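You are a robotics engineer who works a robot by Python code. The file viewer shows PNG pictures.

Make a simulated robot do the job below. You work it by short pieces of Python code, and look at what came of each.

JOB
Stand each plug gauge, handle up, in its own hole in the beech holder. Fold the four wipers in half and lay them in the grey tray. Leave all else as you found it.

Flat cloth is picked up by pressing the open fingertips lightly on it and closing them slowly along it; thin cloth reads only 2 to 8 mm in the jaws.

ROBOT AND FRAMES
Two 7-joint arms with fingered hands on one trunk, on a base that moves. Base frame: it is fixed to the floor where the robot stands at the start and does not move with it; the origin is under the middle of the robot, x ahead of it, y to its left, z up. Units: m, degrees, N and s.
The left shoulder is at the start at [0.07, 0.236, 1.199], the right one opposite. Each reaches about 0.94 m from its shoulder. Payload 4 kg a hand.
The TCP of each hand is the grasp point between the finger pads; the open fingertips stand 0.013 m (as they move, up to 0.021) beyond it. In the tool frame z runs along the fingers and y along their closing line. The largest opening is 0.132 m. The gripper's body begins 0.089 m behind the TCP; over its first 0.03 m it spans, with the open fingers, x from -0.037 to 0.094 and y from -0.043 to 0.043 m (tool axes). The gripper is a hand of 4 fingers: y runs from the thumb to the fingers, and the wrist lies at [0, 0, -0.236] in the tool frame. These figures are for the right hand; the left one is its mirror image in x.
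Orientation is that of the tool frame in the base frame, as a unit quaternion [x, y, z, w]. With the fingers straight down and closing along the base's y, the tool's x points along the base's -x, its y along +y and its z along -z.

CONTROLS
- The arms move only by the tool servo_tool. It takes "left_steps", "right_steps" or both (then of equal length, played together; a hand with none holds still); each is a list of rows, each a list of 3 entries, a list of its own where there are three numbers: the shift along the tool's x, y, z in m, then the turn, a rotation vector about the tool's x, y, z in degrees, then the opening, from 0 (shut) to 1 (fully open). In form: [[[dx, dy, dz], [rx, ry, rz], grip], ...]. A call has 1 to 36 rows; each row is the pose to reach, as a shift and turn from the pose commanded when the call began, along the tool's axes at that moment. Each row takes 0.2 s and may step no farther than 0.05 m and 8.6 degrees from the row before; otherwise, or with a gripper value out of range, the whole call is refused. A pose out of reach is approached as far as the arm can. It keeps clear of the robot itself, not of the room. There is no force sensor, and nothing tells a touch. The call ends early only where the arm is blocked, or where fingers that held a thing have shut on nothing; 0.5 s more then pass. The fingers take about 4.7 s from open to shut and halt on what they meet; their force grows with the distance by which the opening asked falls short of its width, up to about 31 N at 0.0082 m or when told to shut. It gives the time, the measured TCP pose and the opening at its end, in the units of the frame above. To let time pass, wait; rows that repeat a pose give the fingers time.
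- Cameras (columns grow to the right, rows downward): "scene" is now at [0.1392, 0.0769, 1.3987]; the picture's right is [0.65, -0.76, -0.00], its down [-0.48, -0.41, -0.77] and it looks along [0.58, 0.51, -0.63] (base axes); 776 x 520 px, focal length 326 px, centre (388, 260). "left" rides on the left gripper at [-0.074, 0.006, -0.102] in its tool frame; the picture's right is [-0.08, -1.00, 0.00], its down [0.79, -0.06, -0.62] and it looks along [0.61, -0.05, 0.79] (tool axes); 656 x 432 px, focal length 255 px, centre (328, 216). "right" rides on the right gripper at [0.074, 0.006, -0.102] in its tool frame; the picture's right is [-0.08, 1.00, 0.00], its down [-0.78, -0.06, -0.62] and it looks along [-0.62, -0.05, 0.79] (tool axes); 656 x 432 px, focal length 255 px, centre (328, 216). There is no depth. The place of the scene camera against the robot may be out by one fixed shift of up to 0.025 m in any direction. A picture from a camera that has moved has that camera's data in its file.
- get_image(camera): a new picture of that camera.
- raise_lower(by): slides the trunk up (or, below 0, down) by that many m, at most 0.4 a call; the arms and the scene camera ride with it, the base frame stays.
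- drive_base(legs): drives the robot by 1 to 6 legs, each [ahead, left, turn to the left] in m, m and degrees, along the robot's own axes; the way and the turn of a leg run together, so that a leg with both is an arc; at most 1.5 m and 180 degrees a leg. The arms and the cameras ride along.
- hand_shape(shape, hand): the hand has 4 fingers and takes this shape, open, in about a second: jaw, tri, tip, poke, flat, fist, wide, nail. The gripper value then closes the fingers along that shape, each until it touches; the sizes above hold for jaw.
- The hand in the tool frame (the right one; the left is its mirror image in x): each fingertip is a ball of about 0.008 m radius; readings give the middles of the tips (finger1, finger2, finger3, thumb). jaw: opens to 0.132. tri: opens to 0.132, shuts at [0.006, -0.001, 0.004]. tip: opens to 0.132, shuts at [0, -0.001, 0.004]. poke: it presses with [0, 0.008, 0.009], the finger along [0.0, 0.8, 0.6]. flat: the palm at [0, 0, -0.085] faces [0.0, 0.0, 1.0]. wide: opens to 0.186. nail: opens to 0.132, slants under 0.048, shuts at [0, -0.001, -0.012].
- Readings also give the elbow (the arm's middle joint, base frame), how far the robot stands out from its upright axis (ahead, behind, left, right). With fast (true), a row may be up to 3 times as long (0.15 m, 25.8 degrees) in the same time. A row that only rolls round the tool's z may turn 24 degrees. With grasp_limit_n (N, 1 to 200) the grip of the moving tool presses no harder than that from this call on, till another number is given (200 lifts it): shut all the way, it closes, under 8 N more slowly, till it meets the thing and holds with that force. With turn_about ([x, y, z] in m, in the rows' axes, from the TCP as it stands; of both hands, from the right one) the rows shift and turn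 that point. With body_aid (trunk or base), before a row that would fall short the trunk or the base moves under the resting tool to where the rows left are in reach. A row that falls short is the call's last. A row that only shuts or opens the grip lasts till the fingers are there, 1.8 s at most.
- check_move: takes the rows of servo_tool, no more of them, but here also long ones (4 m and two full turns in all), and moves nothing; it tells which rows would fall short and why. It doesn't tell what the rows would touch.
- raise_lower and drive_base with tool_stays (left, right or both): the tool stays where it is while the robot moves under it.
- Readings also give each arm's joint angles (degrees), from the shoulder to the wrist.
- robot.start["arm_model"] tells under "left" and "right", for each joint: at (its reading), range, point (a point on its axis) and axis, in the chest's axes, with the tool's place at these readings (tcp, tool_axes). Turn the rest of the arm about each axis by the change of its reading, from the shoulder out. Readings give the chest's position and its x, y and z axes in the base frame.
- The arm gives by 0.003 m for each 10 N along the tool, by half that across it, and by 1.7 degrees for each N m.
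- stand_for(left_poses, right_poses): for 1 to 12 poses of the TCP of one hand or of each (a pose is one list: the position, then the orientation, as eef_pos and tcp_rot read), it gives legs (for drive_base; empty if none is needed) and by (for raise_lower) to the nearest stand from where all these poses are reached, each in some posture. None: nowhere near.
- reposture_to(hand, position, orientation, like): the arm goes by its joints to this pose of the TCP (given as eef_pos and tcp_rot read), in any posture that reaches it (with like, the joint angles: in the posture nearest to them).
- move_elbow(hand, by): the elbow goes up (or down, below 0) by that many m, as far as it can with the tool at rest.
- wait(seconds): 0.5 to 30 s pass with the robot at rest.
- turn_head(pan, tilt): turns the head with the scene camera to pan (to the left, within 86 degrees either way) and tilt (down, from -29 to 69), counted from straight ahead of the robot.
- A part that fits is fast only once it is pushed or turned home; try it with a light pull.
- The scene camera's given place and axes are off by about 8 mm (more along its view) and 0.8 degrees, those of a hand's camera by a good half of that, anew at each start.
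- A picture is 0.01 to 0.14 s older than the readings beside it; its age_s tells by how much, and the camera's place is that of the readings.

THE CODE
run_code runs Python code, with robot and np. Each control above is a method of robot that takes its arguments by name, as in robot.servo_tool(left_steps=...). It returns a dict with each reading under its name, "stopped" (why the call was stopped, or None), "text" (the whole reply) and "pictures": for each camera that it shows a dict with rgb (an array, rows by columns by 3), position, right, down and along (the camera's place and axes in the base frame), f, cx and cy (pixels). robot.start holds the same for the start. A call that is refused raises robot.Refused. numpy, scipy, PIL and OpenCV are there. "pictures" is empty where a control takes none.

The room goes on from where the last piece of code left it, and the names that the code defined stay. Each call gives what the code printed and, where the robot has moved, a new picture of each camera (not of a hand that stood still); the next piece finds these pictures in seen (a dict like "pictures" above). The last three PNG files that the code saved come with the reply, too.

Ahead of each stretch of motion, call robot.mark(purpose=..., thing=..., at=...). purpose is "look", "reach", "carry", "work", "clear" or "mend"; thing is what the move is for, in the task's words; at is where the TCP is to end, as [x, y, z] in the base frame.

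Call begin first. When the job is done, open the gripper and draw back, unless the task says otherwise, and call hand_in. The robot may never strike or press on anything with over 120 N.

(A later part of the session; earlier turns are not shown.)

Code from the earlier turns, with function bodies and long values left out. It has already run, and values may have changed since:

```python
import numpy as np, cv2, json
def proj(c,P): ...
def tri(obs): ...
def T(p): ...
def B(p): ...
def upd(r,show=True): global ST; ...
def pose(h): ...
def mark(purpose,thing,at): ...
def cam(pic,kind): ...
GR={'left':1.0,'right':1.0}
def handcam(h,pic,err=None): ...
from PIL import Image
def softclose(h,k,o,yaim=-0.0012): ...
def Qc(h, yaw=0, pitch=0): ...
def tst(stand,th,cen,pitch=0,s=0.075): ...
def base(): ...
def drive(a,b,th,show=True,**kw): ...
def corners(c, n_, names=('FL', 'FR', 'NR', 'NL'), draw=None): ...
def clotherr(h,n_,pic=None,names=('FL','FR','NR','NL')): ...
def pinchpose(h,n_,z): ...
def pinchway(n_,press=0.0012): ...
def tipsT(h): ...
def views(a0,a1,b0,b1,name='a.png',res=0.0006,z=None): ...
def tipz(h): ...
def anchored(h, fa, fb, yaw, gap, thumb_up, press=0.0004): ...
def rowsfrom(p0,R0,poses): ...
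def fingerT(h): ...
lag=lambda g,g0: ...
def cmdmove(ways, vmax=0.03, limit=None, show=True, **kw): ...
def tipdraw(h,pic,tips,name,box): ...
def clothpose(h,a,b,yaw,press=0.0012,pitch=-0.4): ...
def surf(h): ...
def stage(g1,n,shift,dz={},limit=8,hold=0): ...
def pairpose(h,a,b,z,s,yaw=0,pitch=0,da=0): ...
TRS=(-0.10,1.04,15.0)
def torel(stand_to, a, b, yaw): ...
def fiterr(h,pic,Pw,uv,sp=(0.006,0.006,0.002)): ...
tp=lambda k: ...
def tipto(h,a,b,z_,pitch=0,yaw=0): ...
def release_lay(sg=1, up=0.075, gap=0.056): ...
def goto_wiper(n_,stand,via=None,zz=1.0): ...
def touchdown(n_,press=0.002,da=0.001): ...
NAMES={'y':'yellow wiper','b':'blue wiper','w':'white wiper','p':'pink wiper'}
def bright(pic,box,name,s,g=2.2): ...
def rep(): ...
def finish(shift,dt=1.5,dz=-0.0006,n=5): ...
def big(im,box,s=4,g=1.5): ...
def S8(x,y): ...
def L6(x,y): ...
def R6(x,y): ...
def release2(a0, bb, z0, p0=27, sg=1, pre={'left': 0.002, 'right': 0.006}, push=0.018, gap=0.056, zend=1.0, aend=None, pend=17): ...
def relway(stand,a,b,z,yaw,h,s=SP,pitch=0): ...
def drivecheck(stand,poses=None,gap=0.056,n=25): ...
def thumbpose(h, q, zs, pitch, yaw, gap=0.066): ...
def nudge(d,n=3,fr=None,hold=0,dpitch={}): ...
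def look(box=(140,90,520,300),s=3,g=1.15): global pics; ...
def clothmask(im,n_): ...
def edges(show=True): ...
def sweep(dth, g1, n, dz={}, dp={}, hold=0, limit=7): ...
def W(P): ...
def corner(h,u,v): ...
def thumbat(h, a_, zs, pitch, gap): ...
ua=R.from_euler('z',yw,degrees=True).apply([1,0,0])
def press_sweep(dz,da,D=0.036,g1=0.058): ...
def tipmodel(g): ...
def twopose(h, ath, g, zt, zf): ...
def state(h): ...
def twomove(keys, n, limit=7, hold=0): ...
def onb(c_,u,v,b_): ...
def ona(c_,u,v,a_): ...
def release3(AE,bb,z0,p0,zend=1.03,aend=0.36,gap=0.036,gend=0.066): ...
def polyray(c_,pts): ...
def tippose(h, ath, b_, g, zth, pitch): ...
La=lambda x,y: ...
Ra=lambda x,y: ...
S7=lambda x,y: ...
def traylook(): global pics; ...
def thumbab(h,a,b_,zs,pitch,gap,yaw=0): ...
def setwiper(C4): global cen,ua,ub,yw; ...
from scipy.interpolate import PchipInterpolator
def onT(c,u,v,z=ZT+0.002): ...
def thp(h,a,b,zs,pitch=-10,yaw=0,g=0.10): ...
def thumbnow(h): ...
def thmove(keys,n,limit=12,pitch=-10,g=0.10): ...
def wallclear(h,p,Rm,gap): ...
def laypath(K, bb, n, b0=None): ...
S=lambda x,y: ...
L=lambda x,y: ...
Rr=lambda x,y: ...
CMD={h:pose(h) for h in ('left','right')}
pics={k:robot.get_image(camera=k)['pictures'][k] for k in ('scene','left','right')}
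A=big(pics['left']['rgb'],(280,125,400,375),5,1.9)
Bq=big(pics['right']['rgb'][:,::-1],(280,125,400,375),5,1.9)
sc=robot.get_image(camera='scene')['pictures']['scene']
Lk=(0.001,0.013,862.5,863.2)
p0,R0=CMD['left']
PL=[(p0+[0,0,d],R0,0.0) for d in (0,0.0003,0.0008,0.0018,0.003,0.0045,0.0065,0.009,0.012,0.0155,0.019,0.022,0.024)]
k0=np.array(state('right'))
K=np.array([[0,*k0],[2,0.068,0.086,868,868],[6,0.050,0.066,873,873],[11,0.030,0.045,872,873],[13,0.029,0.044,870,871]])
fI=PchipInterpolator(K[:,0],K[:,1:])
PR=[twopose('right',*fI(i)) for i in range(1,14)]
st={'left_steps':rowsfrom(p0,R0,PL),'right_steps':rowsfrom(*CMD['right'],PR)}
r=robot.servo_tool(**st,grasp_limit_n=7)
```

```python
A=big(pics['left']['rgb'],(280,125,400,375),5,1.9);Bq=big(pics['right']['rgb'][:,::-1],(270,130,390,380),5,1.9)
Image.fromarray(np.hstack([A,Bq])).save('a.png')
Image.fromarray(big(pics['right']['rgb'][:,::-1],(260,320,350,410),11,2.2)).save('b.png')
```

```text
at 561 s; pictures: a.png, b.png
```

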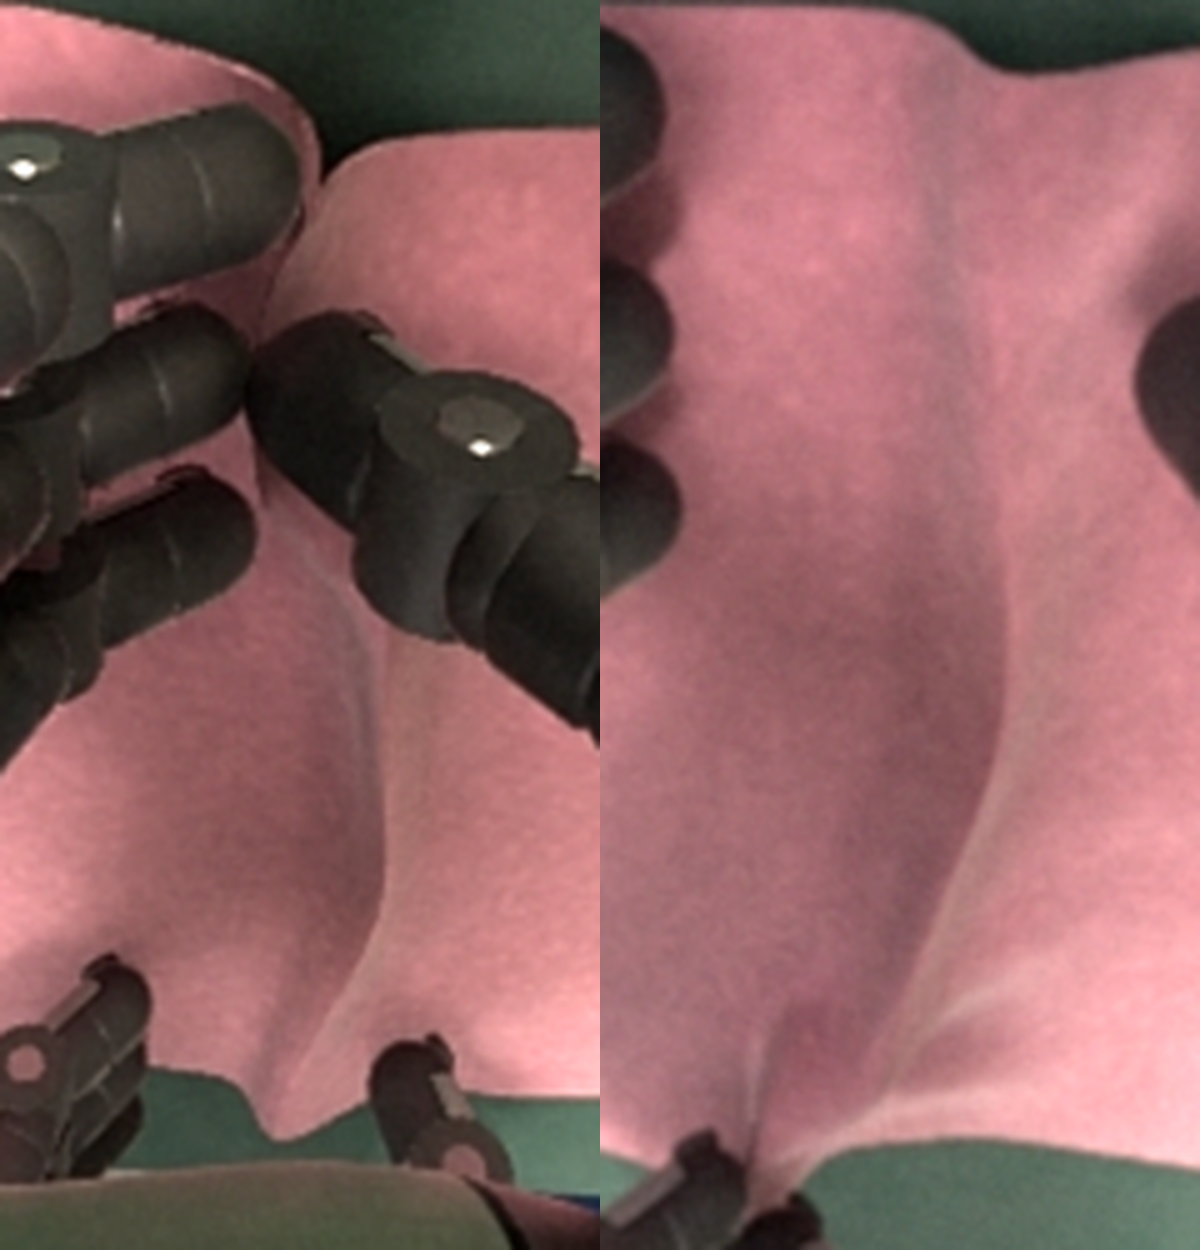

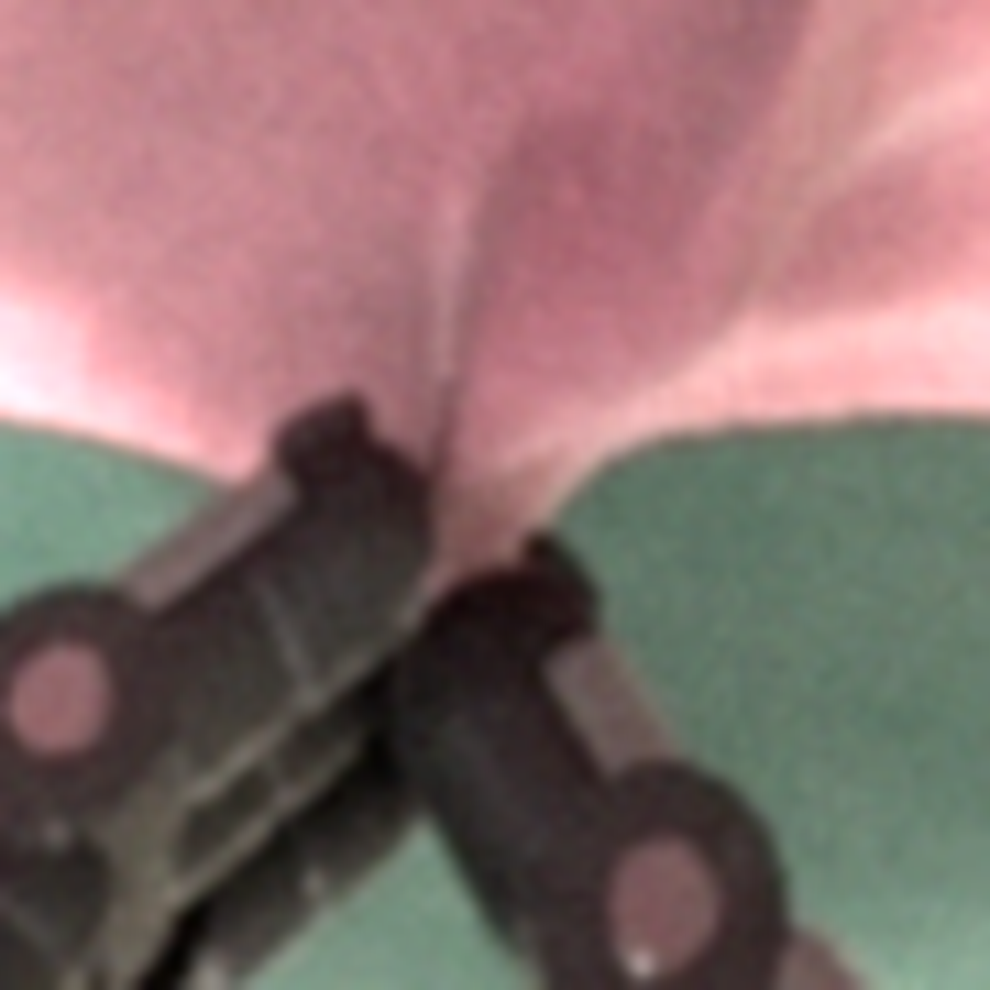

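```python
mark('reach',NAMES['p'],twopose('right',0.024,0.085,862.0,867)[0])
r=twomove({'right':[(0.024,0.058,878,876),(0.017,0.085,878,878),(0.020,0.085,868,871),(0.024,0.085,863.5,868),(0.024,0.085,862.1,866.5)]},[3,5,2,2,1],limit=12,hold=1)
look();edges()
```

```text
left [ 0.1  0.2 -0.1] [-0.21 -0.21 -0.16] [886.1 885.7 886.9 887.3] [[-0.0225, 0.0063, 0.0045], [0.0001, 0.0103, 0.0051], [0.0225, 0.0069, 0.0039], [0.0007, -0.0062, 0.0011]]
right [0.8 0.3 0.8] [-0.04 -0.37 -0.15] [865.9 865.7 865.7 863.2] [[0.0227, 0.0502, 0.0057], [0.0001, 0.0501, 0.0059], [-0.023, 0.0503, 0.0059], [-0.0008, -0.0516, 0.0032]]
[0.0038, 0.0832]
left near -112 far 87  take-up 42 | finger -25 thumb -9 | far-thumb 96 [[-111. -112. -113.]
 [  88.   87.   87.]]
right near -119 far 105  take-up 17 | finger -77 thumb 24 | far-thumb 81 [[ -71. -119. -119.]
 [ 105.  105.  106.]]
at 564 s; pictures: scene, right, a.png
```

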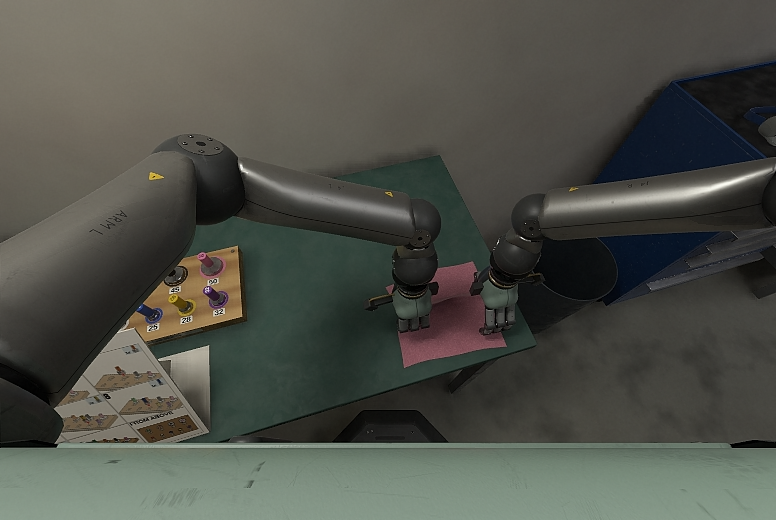

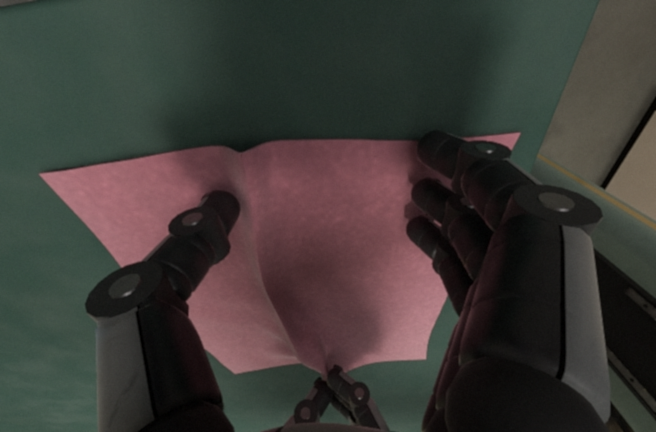

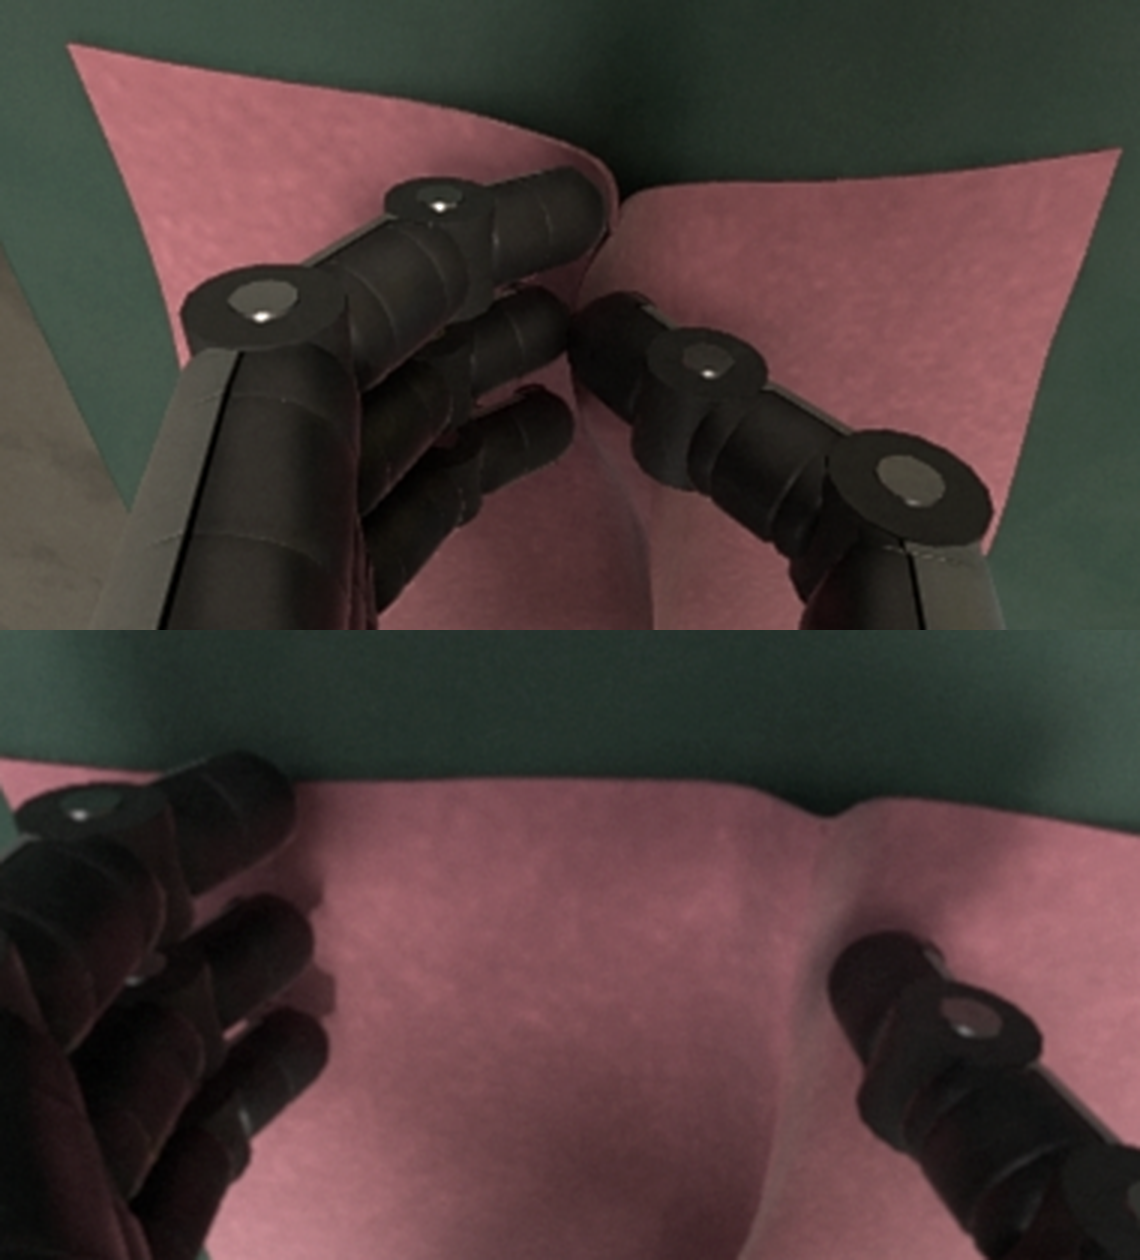

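```python
r=twomove({'right':[(0.023,0.085,872,874),(0.014,0.085,877,879),(0.010,0.085,875,877),(0.011,0.085,868,871),(0.012,0.085,863.5,868),(0.012,0.085,862.0,866.5)]},[1,1,1,2,2,1],limit=12,hold=1)
look();edges()
```

```text
left [-0.1  0.1 -0.2] [-0.21 -0.21 -0.16] [886.  886.  886.8 887.2] [[-0.0225, 0.0063, 0.0045], [0.0003, 0.0116, 0.0048], [0.0225, 0.0069, 0.0039], [0.0007, -0.0062, 0.0011]]
right [0.8 0.3 0.9] [ 0.12 -0.44 -0.16] [865.9 865.8 865.9 863.4] [[0.0227, 0.0502, 0.0057], [0.0001, 0.0501, 0.0059], [-0.023, 0.0503, 0.0059], [-0.0008, -0.0516, 0.0032]]
[0.0038, 0.0851]
left near -113 far 84  take-up 44 | finger -27 thumb -9 | far-thumb 93 [[-112. -113. -113.]
 [  85.   84.   83.]]
right near -84 far 108  take-up 49 | finger -89 thumb 12 | far-thumb 95 [[ -84.  -82. -119.]
 [ 107.  108.  108.]]
at 571 s; pictures: scene, right, a.png
```

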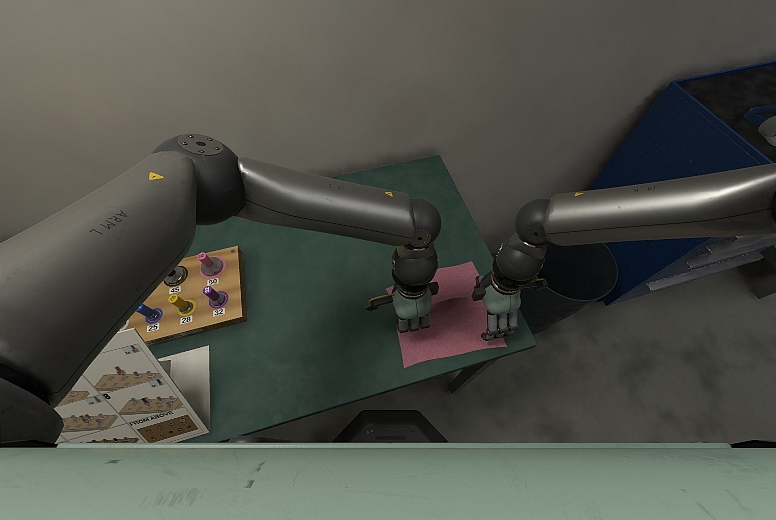

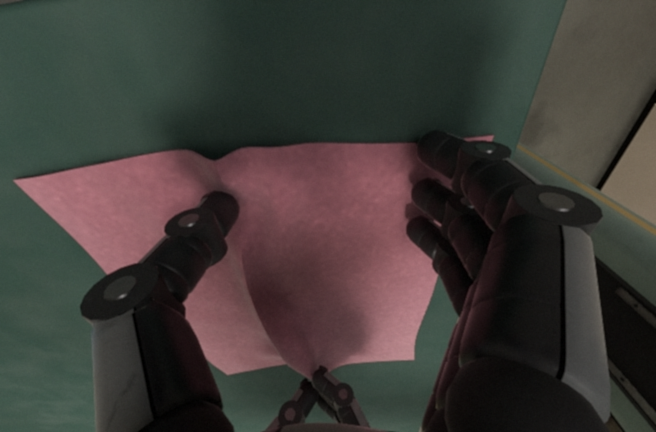

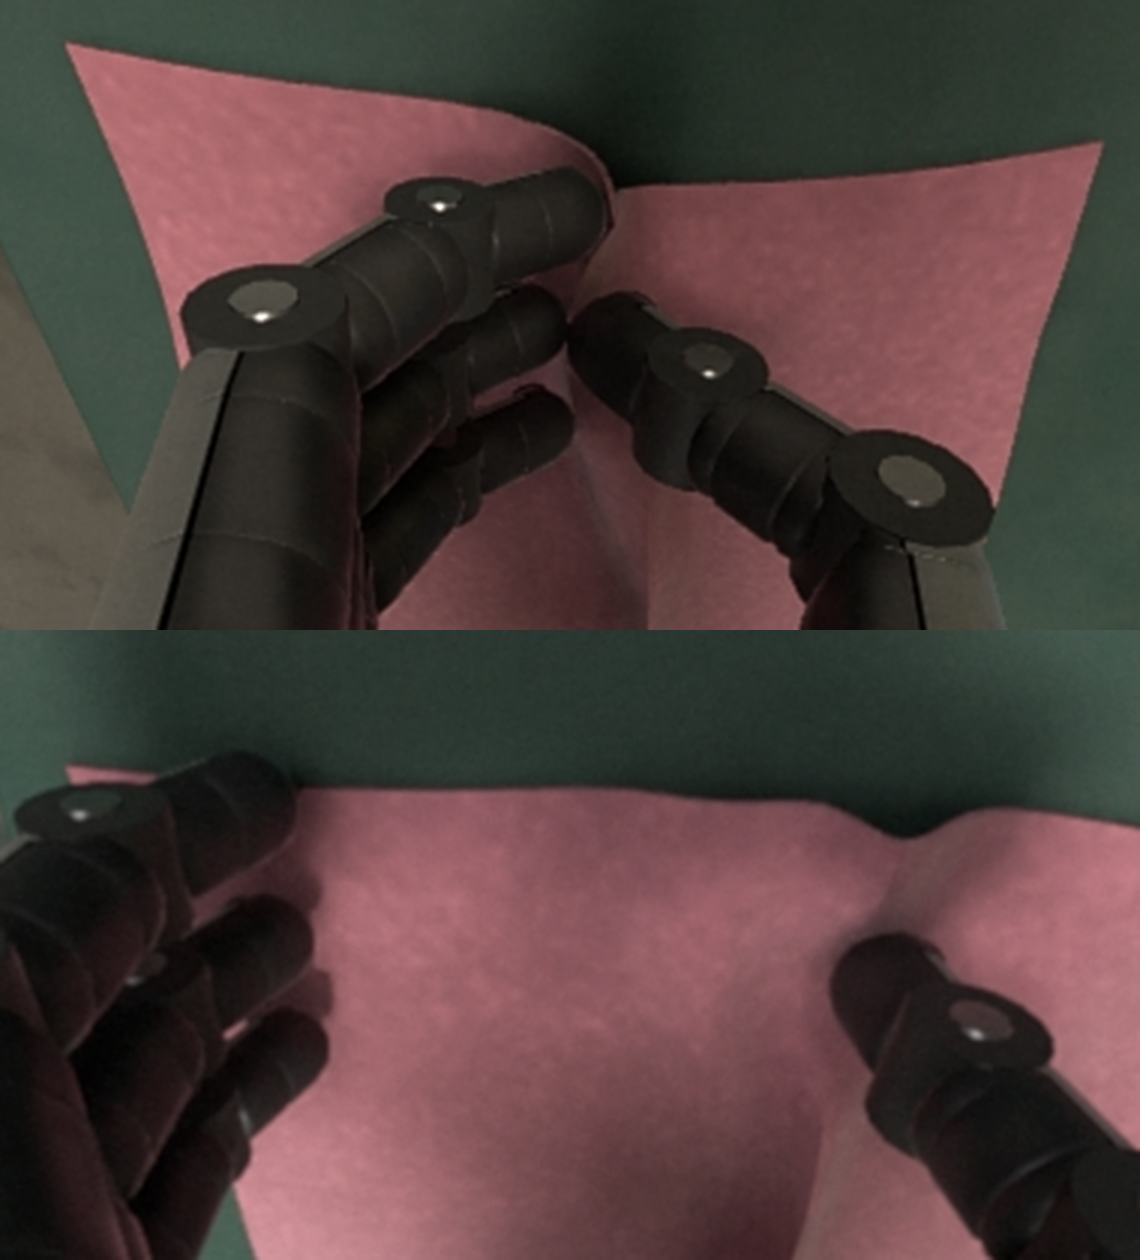

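```python
mark('work',NAMES['p'],twopose('right',-0.002,0.075,862.0,866)[0])
r=twomove({'right':[(-0.002,0.072,862.0,865.5)]},[6],limit=12)
look();edges()
```

```text
left [ 0.1  0.  -0.3] [-0.21 -0.21 -0.16] [885.9 885.9 886.7 887.1] [[-0.0225, 0.0063, 0.0045], [0.0003, 0.0116, 0.0048], [0.0225, 0.0069, 0.0039], [0.0007, -0.0062, 0.0011]]
right [ 0.9 -0.1  0.9] [ 0.13 -0.17 -0.15] [864.4 865.9 865.2 863.4] [[0.0231, 0.044, 0.0062], [0.0004, 0.0435, 0.0048], [-0.0235, 0.0423, 0.0055], [0.0004, -0.0476, 0.0027]]
[0.0038, 0.0736]
left near -112 far 83  take-up 46 | finger -27 thumb -9 | far-thumb 91 [[-112. -112. -113.]
 [  84.   83.   82.]]
right near -85 far 104  take-up 52 | finger -90 thumb 1 | far-thumb 102 [[-86. -85. -83.]
 [104. 104. 104.]]
at 573 s; pictures: scene, right, a.png
```

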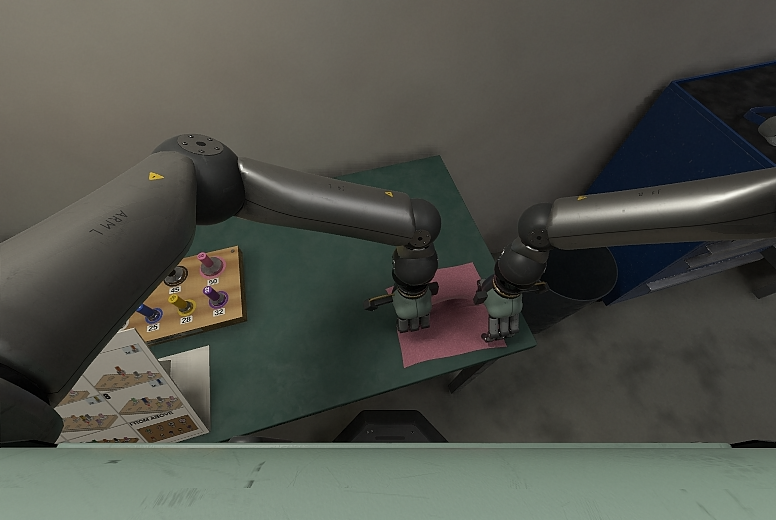

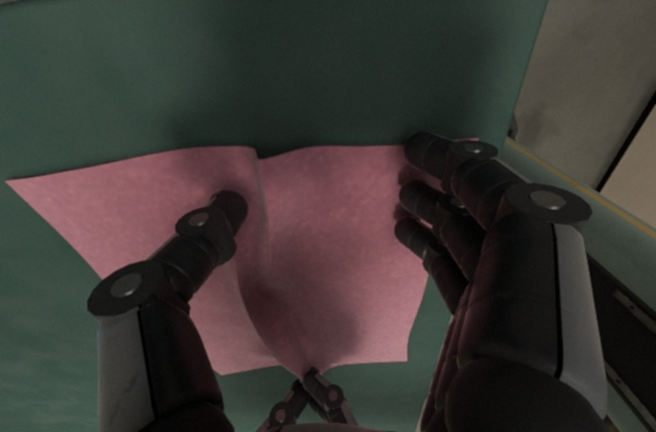

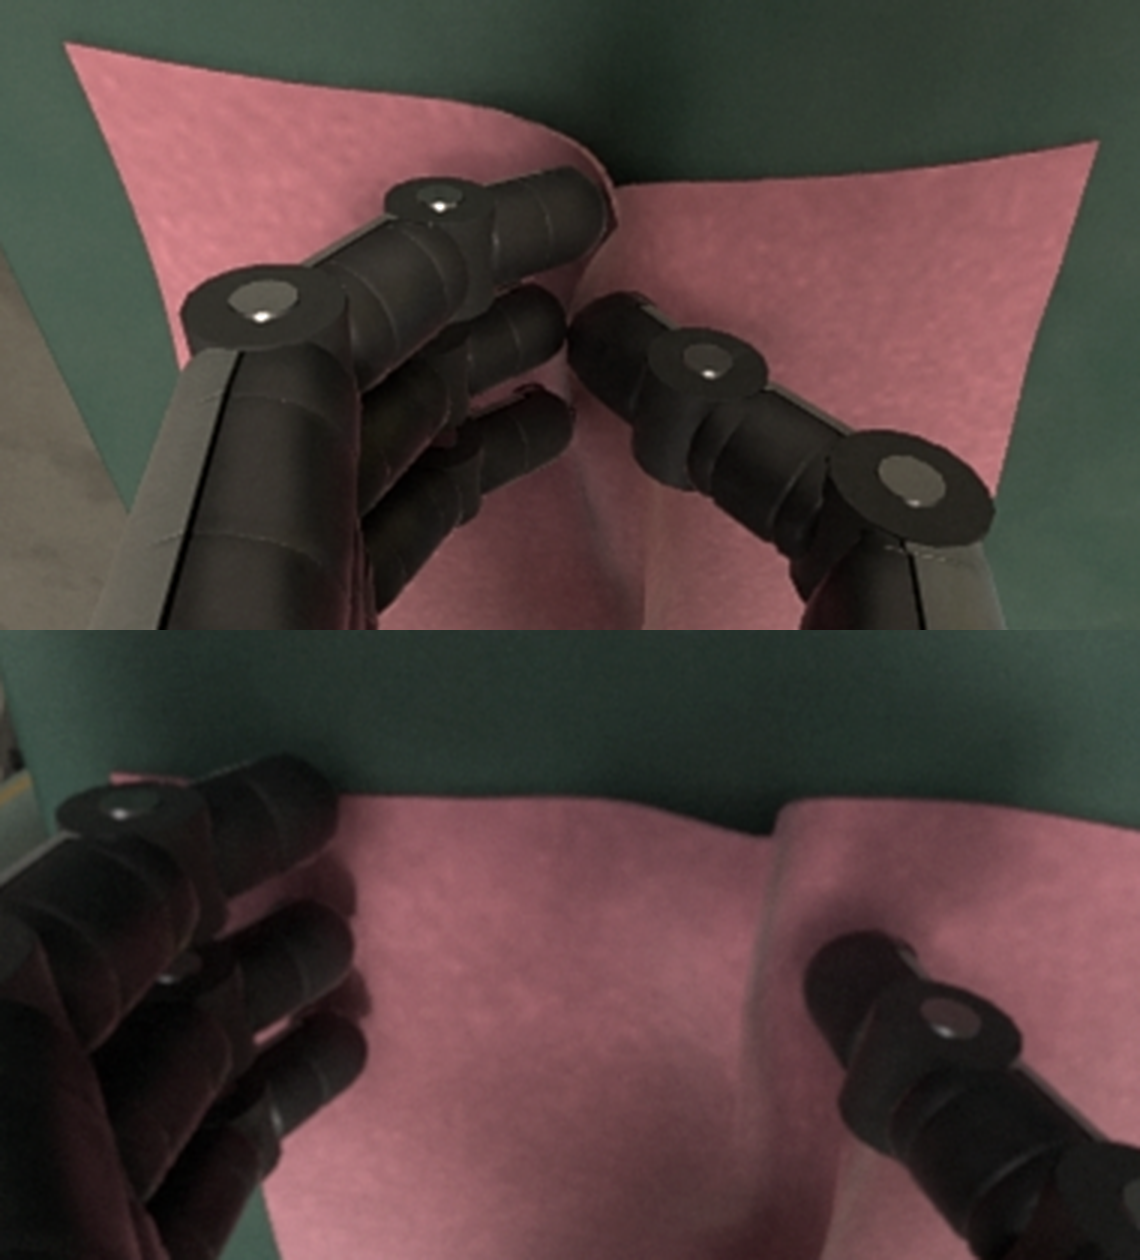

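```python
mark('work',NAMES['p'],twopose('right',-0.006,0.016,862.1,862.8)[0])
r=twomove({'right':[(0.001,0.040,862.4,867),(0.002,0.027,862.4,865),(0.002,0.025,862.2,862.8),(-0.004,0.016,862.1,862.7)]},[7,3,1,4],limit=12)
look();edges()
```

```text
left [-0.2  0.1 -0.1] [-0.21 -0.21 -0.16] [886.1 886.1 886.9 887.3] [[-0.0225, 0.0063, 0.0045], [0.0003, 0.0116, 0.0048], [0.0225, 0.0069, 0.0039], [0.0007, -0.0062, 0.0011]]
right [-2.3  0.2  1. ] [-0.15  0.25 -0.14] [862.5 864.  864.6 864.3] [[0.0221, 0.0153, 0.0047], [-0.0004, 0.0106, 0.003], [-0.0231, 0.0102, 0.0023], [-0.0004, -0.0074, 0.0003]]
[0.0038, 0.0149]
left near -112 far 81  take-up 47 | finger -27 thumb -9 | far-thumb 90 [[-112. -112. -113.]
 [  82.   81.   81.]]
right near -118 far 87  take-up 36 | finger -34 thumb -16 | far-thumb 103 [[-117. -118. -118.]
 [  87.   87.   87.]]
at 577 s; pictures: scene, right, a.png
```

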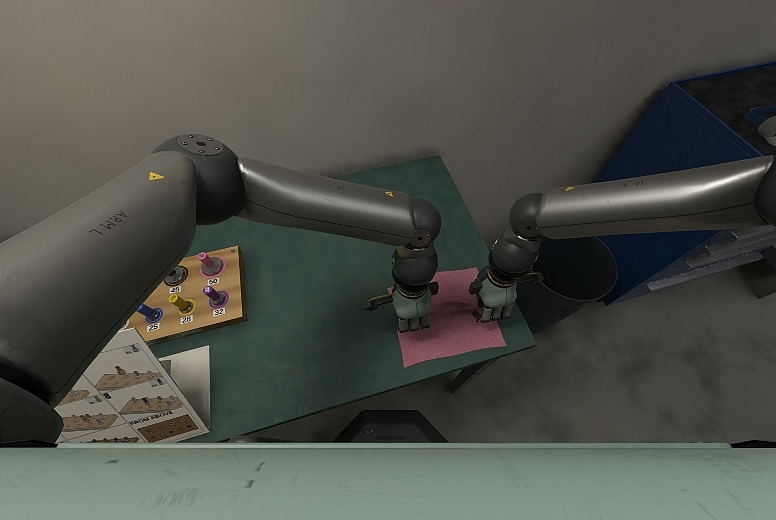

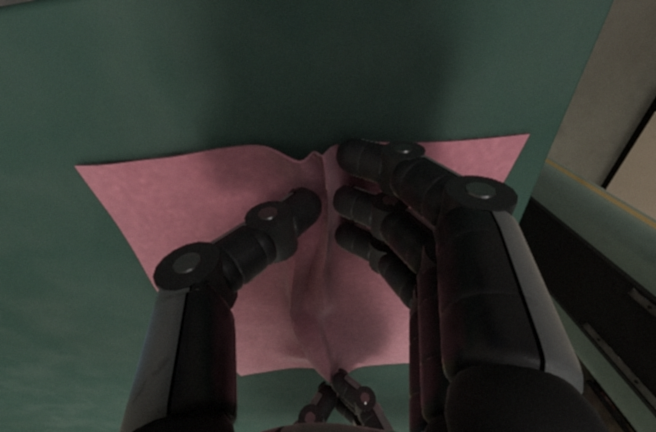

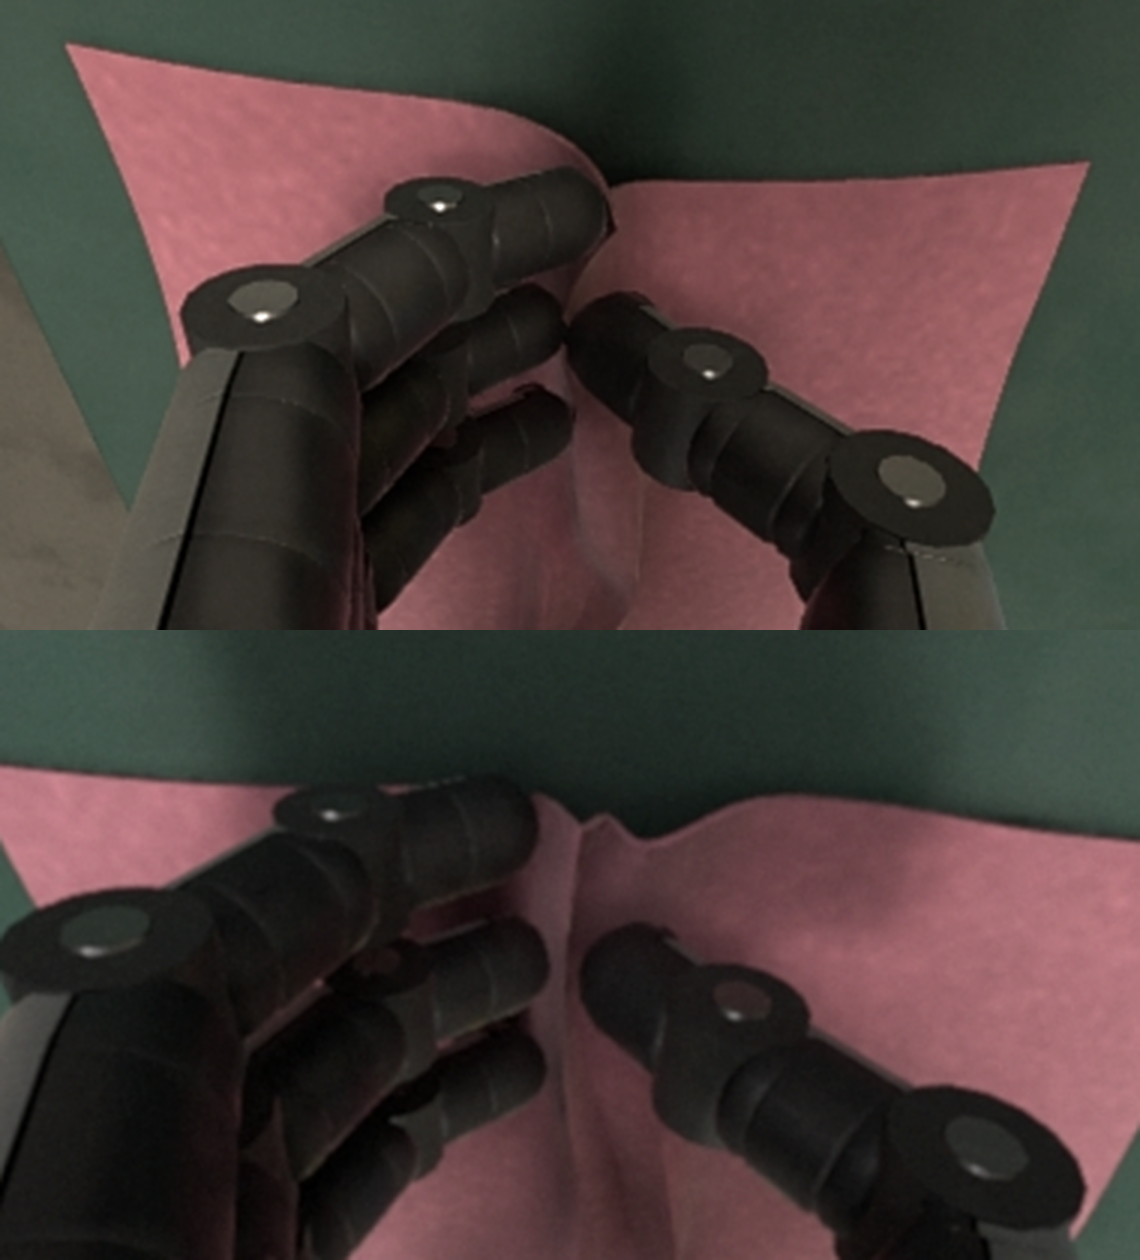

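```python
p0,R0=CMD['right'];PR=[(p0+[0,0,d],R0,0.0) for d in (0,0.0003,0.0008,0.0018,0.003,0.0045,0.0065,0.009,0.012,0.0155,0.019,0.022,0.024)]
st={'right_steps':rowsfrom(p0,R0,PR)};CMD['right']=PR[-1][:2];GR['right']=0.0
mark('work',NAMES['p'],CMD['right'][0])
r=robot.servo_tool(**st,grasp_limit_n=7);upd(r,False);print(r['stopped']);rep();print([ST[h+'_finger_gap'] for h in ('left','right')])
if r['stopped']: CMD['right']=pose('right')
look();edges()
```

```text
None
left [ 0.  -0.  -0.2] [-0.21 -0.21 -0.16] [886.  886.  886.8 887.2] [[-0.0225, 0.0063, 0.0045], [0.0003, 0.0116, 0.0048], [0.0225, 0.0069, 0.0039], [0.0007, -0.0062, 0.0011]]
right [ 0.4  0.4 -0.1] [-0.02 -0.09 -0.06] [886.2 885.1 885.5 886.2] [[0.0226, 0.0057, 0.0035], [0.0002, 0.0097, 0.0047], [-0.0229, 0.0052, 0.0042], [0.0, -0.008, 0.0014]]
[0.0038, 0.0022]
left near -114 far 81  take-up 46 | finger -27 thumb -9 | far-thumb 90 [[-114. -114. -115.]
 [  82.   81.   81.]]
right near -108 far 86  take-up 47 | finger -31 thumb -13 | far-thumb 99 [[-108. -108. -108.]
 [  86.   86.   85.]]
at 581 s; pictures: scene, right, a.png
```

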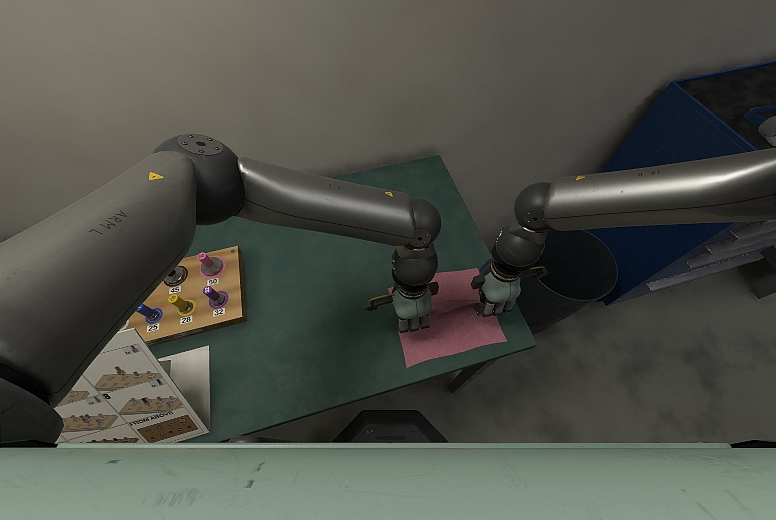

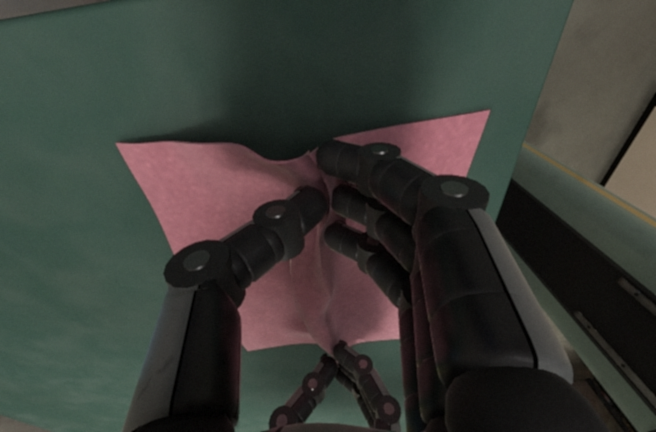

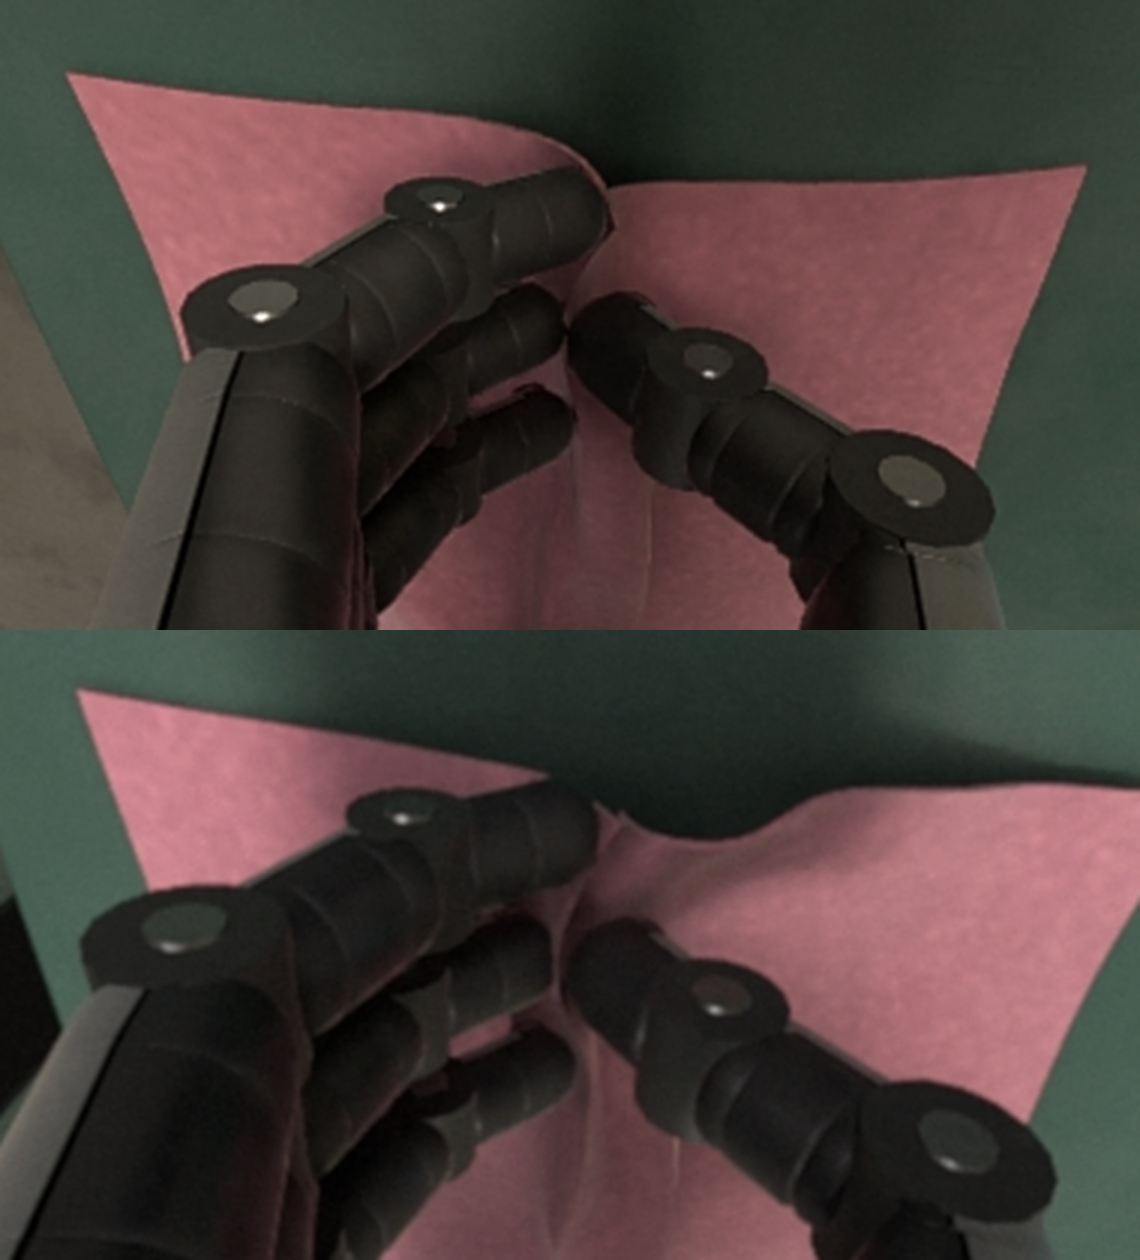

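```python
st={}
dz=np.cumsum([0.002,0.004,0.005,0.006,0.007,0.008,0.009,0.009,0.01,0.01,0.01,0.01,0.01,0.01,0.008,0.005])
for h in ('left','right'):
    p0,R0=CMD[h];P=[(p0+[0,0,d]+ua*(0.004 if h=='right' else 0)*d/dz[-1],R0,0.0) for d in dz]
    st[h+'_steps']=rowsfrom(p0,R0,P);CMD[h]=P[-1][:2]
mark('carry',NAMES['p'],CMD['left'][0])
r=robot.servo_tool(**st,grasp_limit_n=7);upd(r,False);print(r['stopped']);rep();print([ST[h+'_finger_gap'] for h in ('left','right')])
if r['stopped']:
    for h in CMD: CMD[h]=pose(h)
look((230,60,430,260),4,1.5)
sc=robot.get_image(camera='scene')['pictures']['scene'];Image.fromarray(big(sc['rgb'],(385,270,535,360),9,1.5)).save('b.png')
```

```text
None
left [-0.3 -0.3 -0.7] [-0.08  0.18  0.  ] [1008.6 1008.6 1009.3 1009.7] [[-0.0225, 0.0063, 0.0045], [0.0003, 0.0116, 0.0048], [0.0225, 0.0069, 0.0039], [0.0007, -0.0062, 0.0011]]
right [ 0.3 -0.   0.6] [ 0.12 -0.27 -0.07] [1009.5 1008.8 1009.3 1009.9] [[0.0233, 0.0053, 0.0038], [0.0002, 0.0097, 0.0047], [-0.0235, 0.0034, 0.0041], [0.0, -0.008, 0.0014]]
[0.0038, 0.0018]
at 585 s; pictures: scene, right, left, a.png, b.png
```

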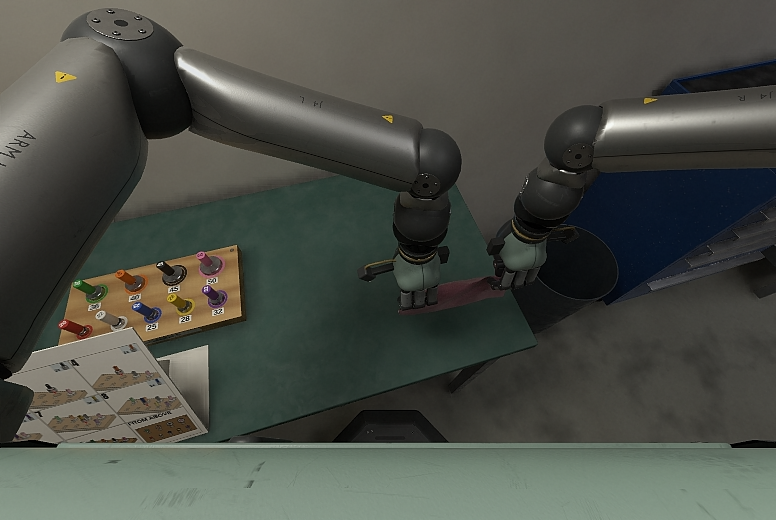

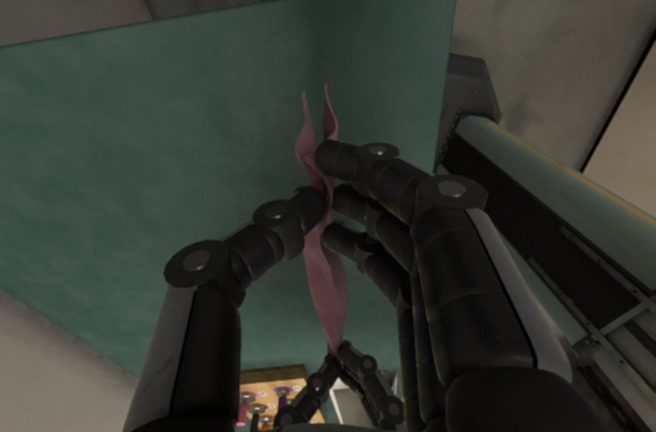

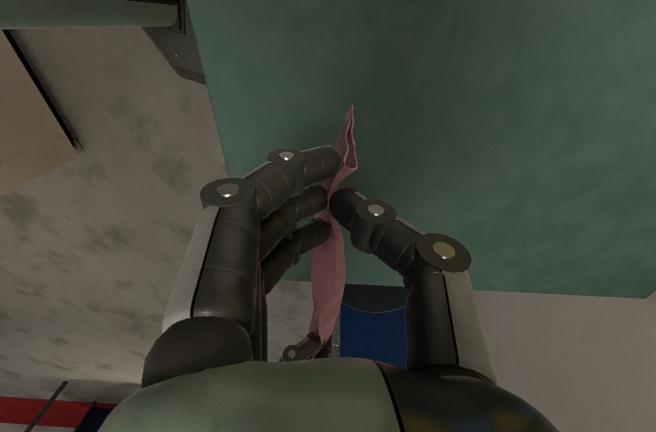

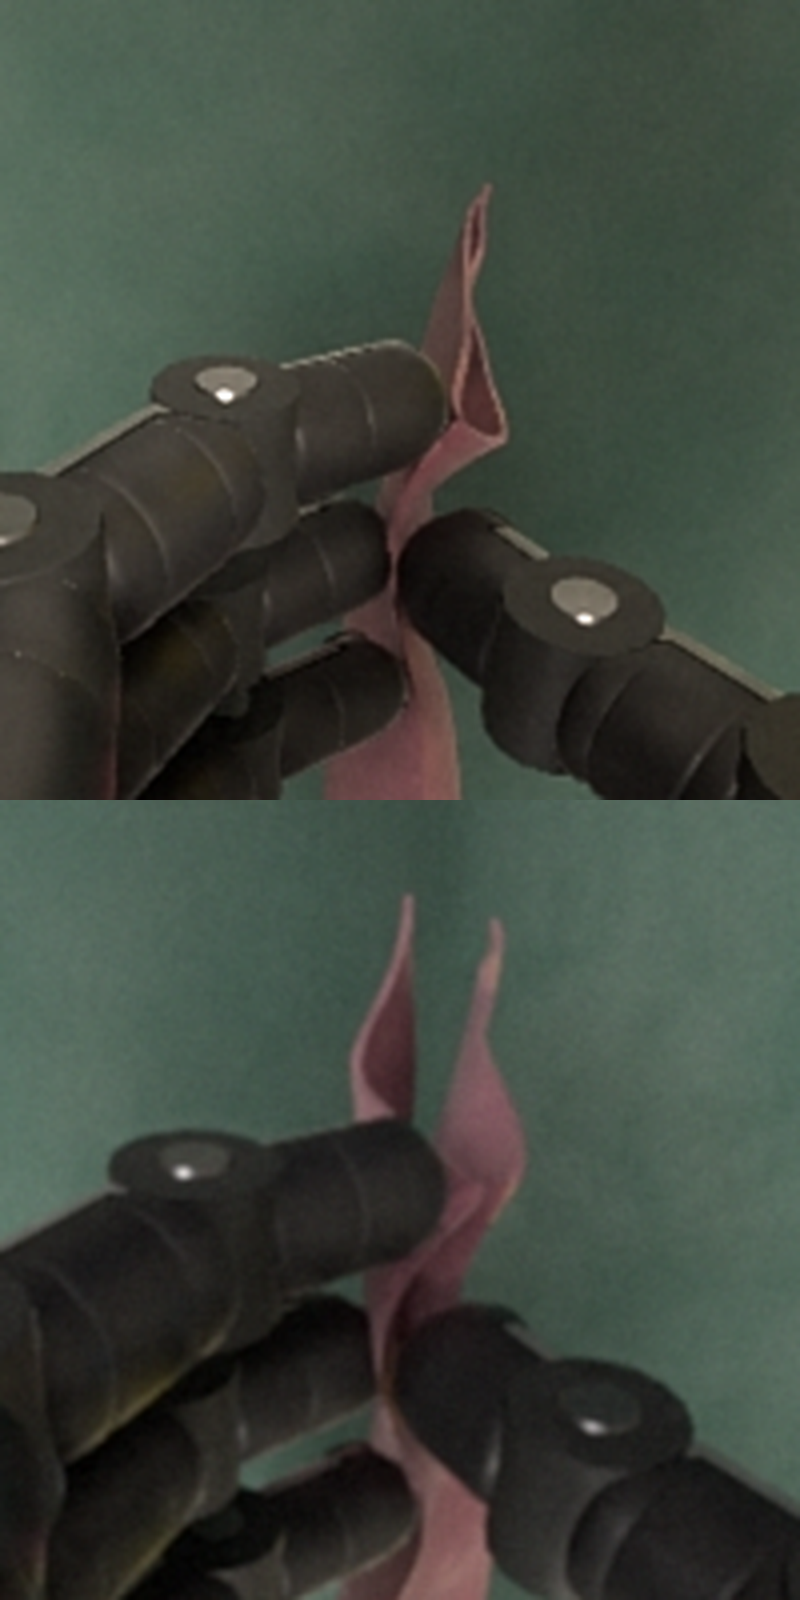

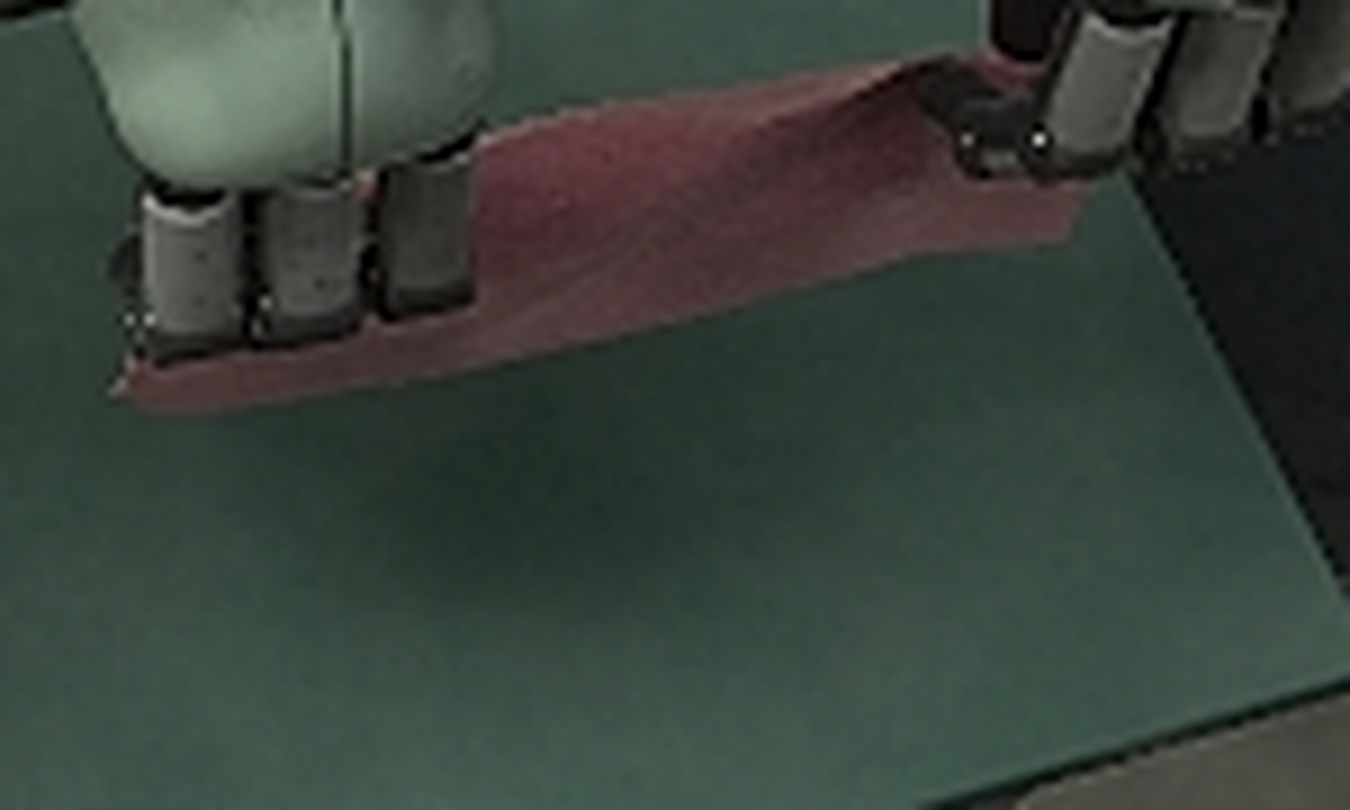

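```python
cs=cam(sc,'scene');cl=handcam('left',pics['left']);cr=handcam('right',pics['right'])
S=lambda x,y:(cs,385+x/9,270+y/9)
for nm,o in (('NL',[S(140,412),(cl,230+478/4,60+200/4)]),('FL',[S(107,395),(cl,230+489/4,60+185/4)]),('NR',[S(1068,240),(cr,656-(230+409/4),60+(895-800)/4)])):
    P,e=tri(o);print(nm,T(P).round(3),e)
for z_ in (0.88,0.89,0.90,0.91): print(z_,'FR',onT(cr,656-(230+496/4),60+(918-800)/4,z_),proj(cs,B(onT(cr,656-(230+496/4),60+(918-800)/4,z_))).round(0))
print('edge',[ona(cs,*S(x,y)[1:],a_) for x,y,a_ in ((140,412,0.137),(400,385,0.132),(700,312,0.128),(920,255,0.125),(1068,240,0.125))])
print(fingerT('left'),fingerT('right'))
a1,b1,y1=torel(TRS,0.335,1.284,0);print(a1,b1,y1)
```

```text
NL [0.147 0.284 0.878] [array([ 0.4, -0.4]), array([-0.4, -1.3])]
FL [0.149 0.292 0.894] [array([ 0.6, -0.6]), array([-0.7, -2.2])]
NR [0.116 0.053 0.916] [array([-1.1, -1. ]), array([ 3.7, -2.7])]
0.88 FR [0.1379 0.0633 0.88  ] [490. 295.]
0.89 FR [0.1371 0.0613 0.89  ] [492. 293.]
0.9 FR [0.1362 0.0594 0.9   ] [494. 291.]
0.91 FR [0.1354 0.0574 0.91  ] [497. 290.]
edge [array([0.137 , 0.2886, 0.9064]), array([0.132 , 0.2202, 0.8879]), array([0.128 , 0.1405, 0.8923]), array([0.125 , 0.0822, 0.8985]), array([0.125 , 0.0337, 0.8773])]
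[[0.1328 0.2942 1.016 ]
 [0.1262 0.2717 1.016 ]
 [0.1297 0.2493 1.0167]
 [0.1441 0.2703 1.0188]] [[0.1187 0.0651 1.0152]
 [0.1157 0.0885 1.0145]
 [0.1234 0.1118 1.015 ]
 [0.1335 0.0876 1.0173]]
0.2660166600391667 0.40745019550291905 -31.01319431099067
at 585 s; pictures: none, as the robot has not moved
```

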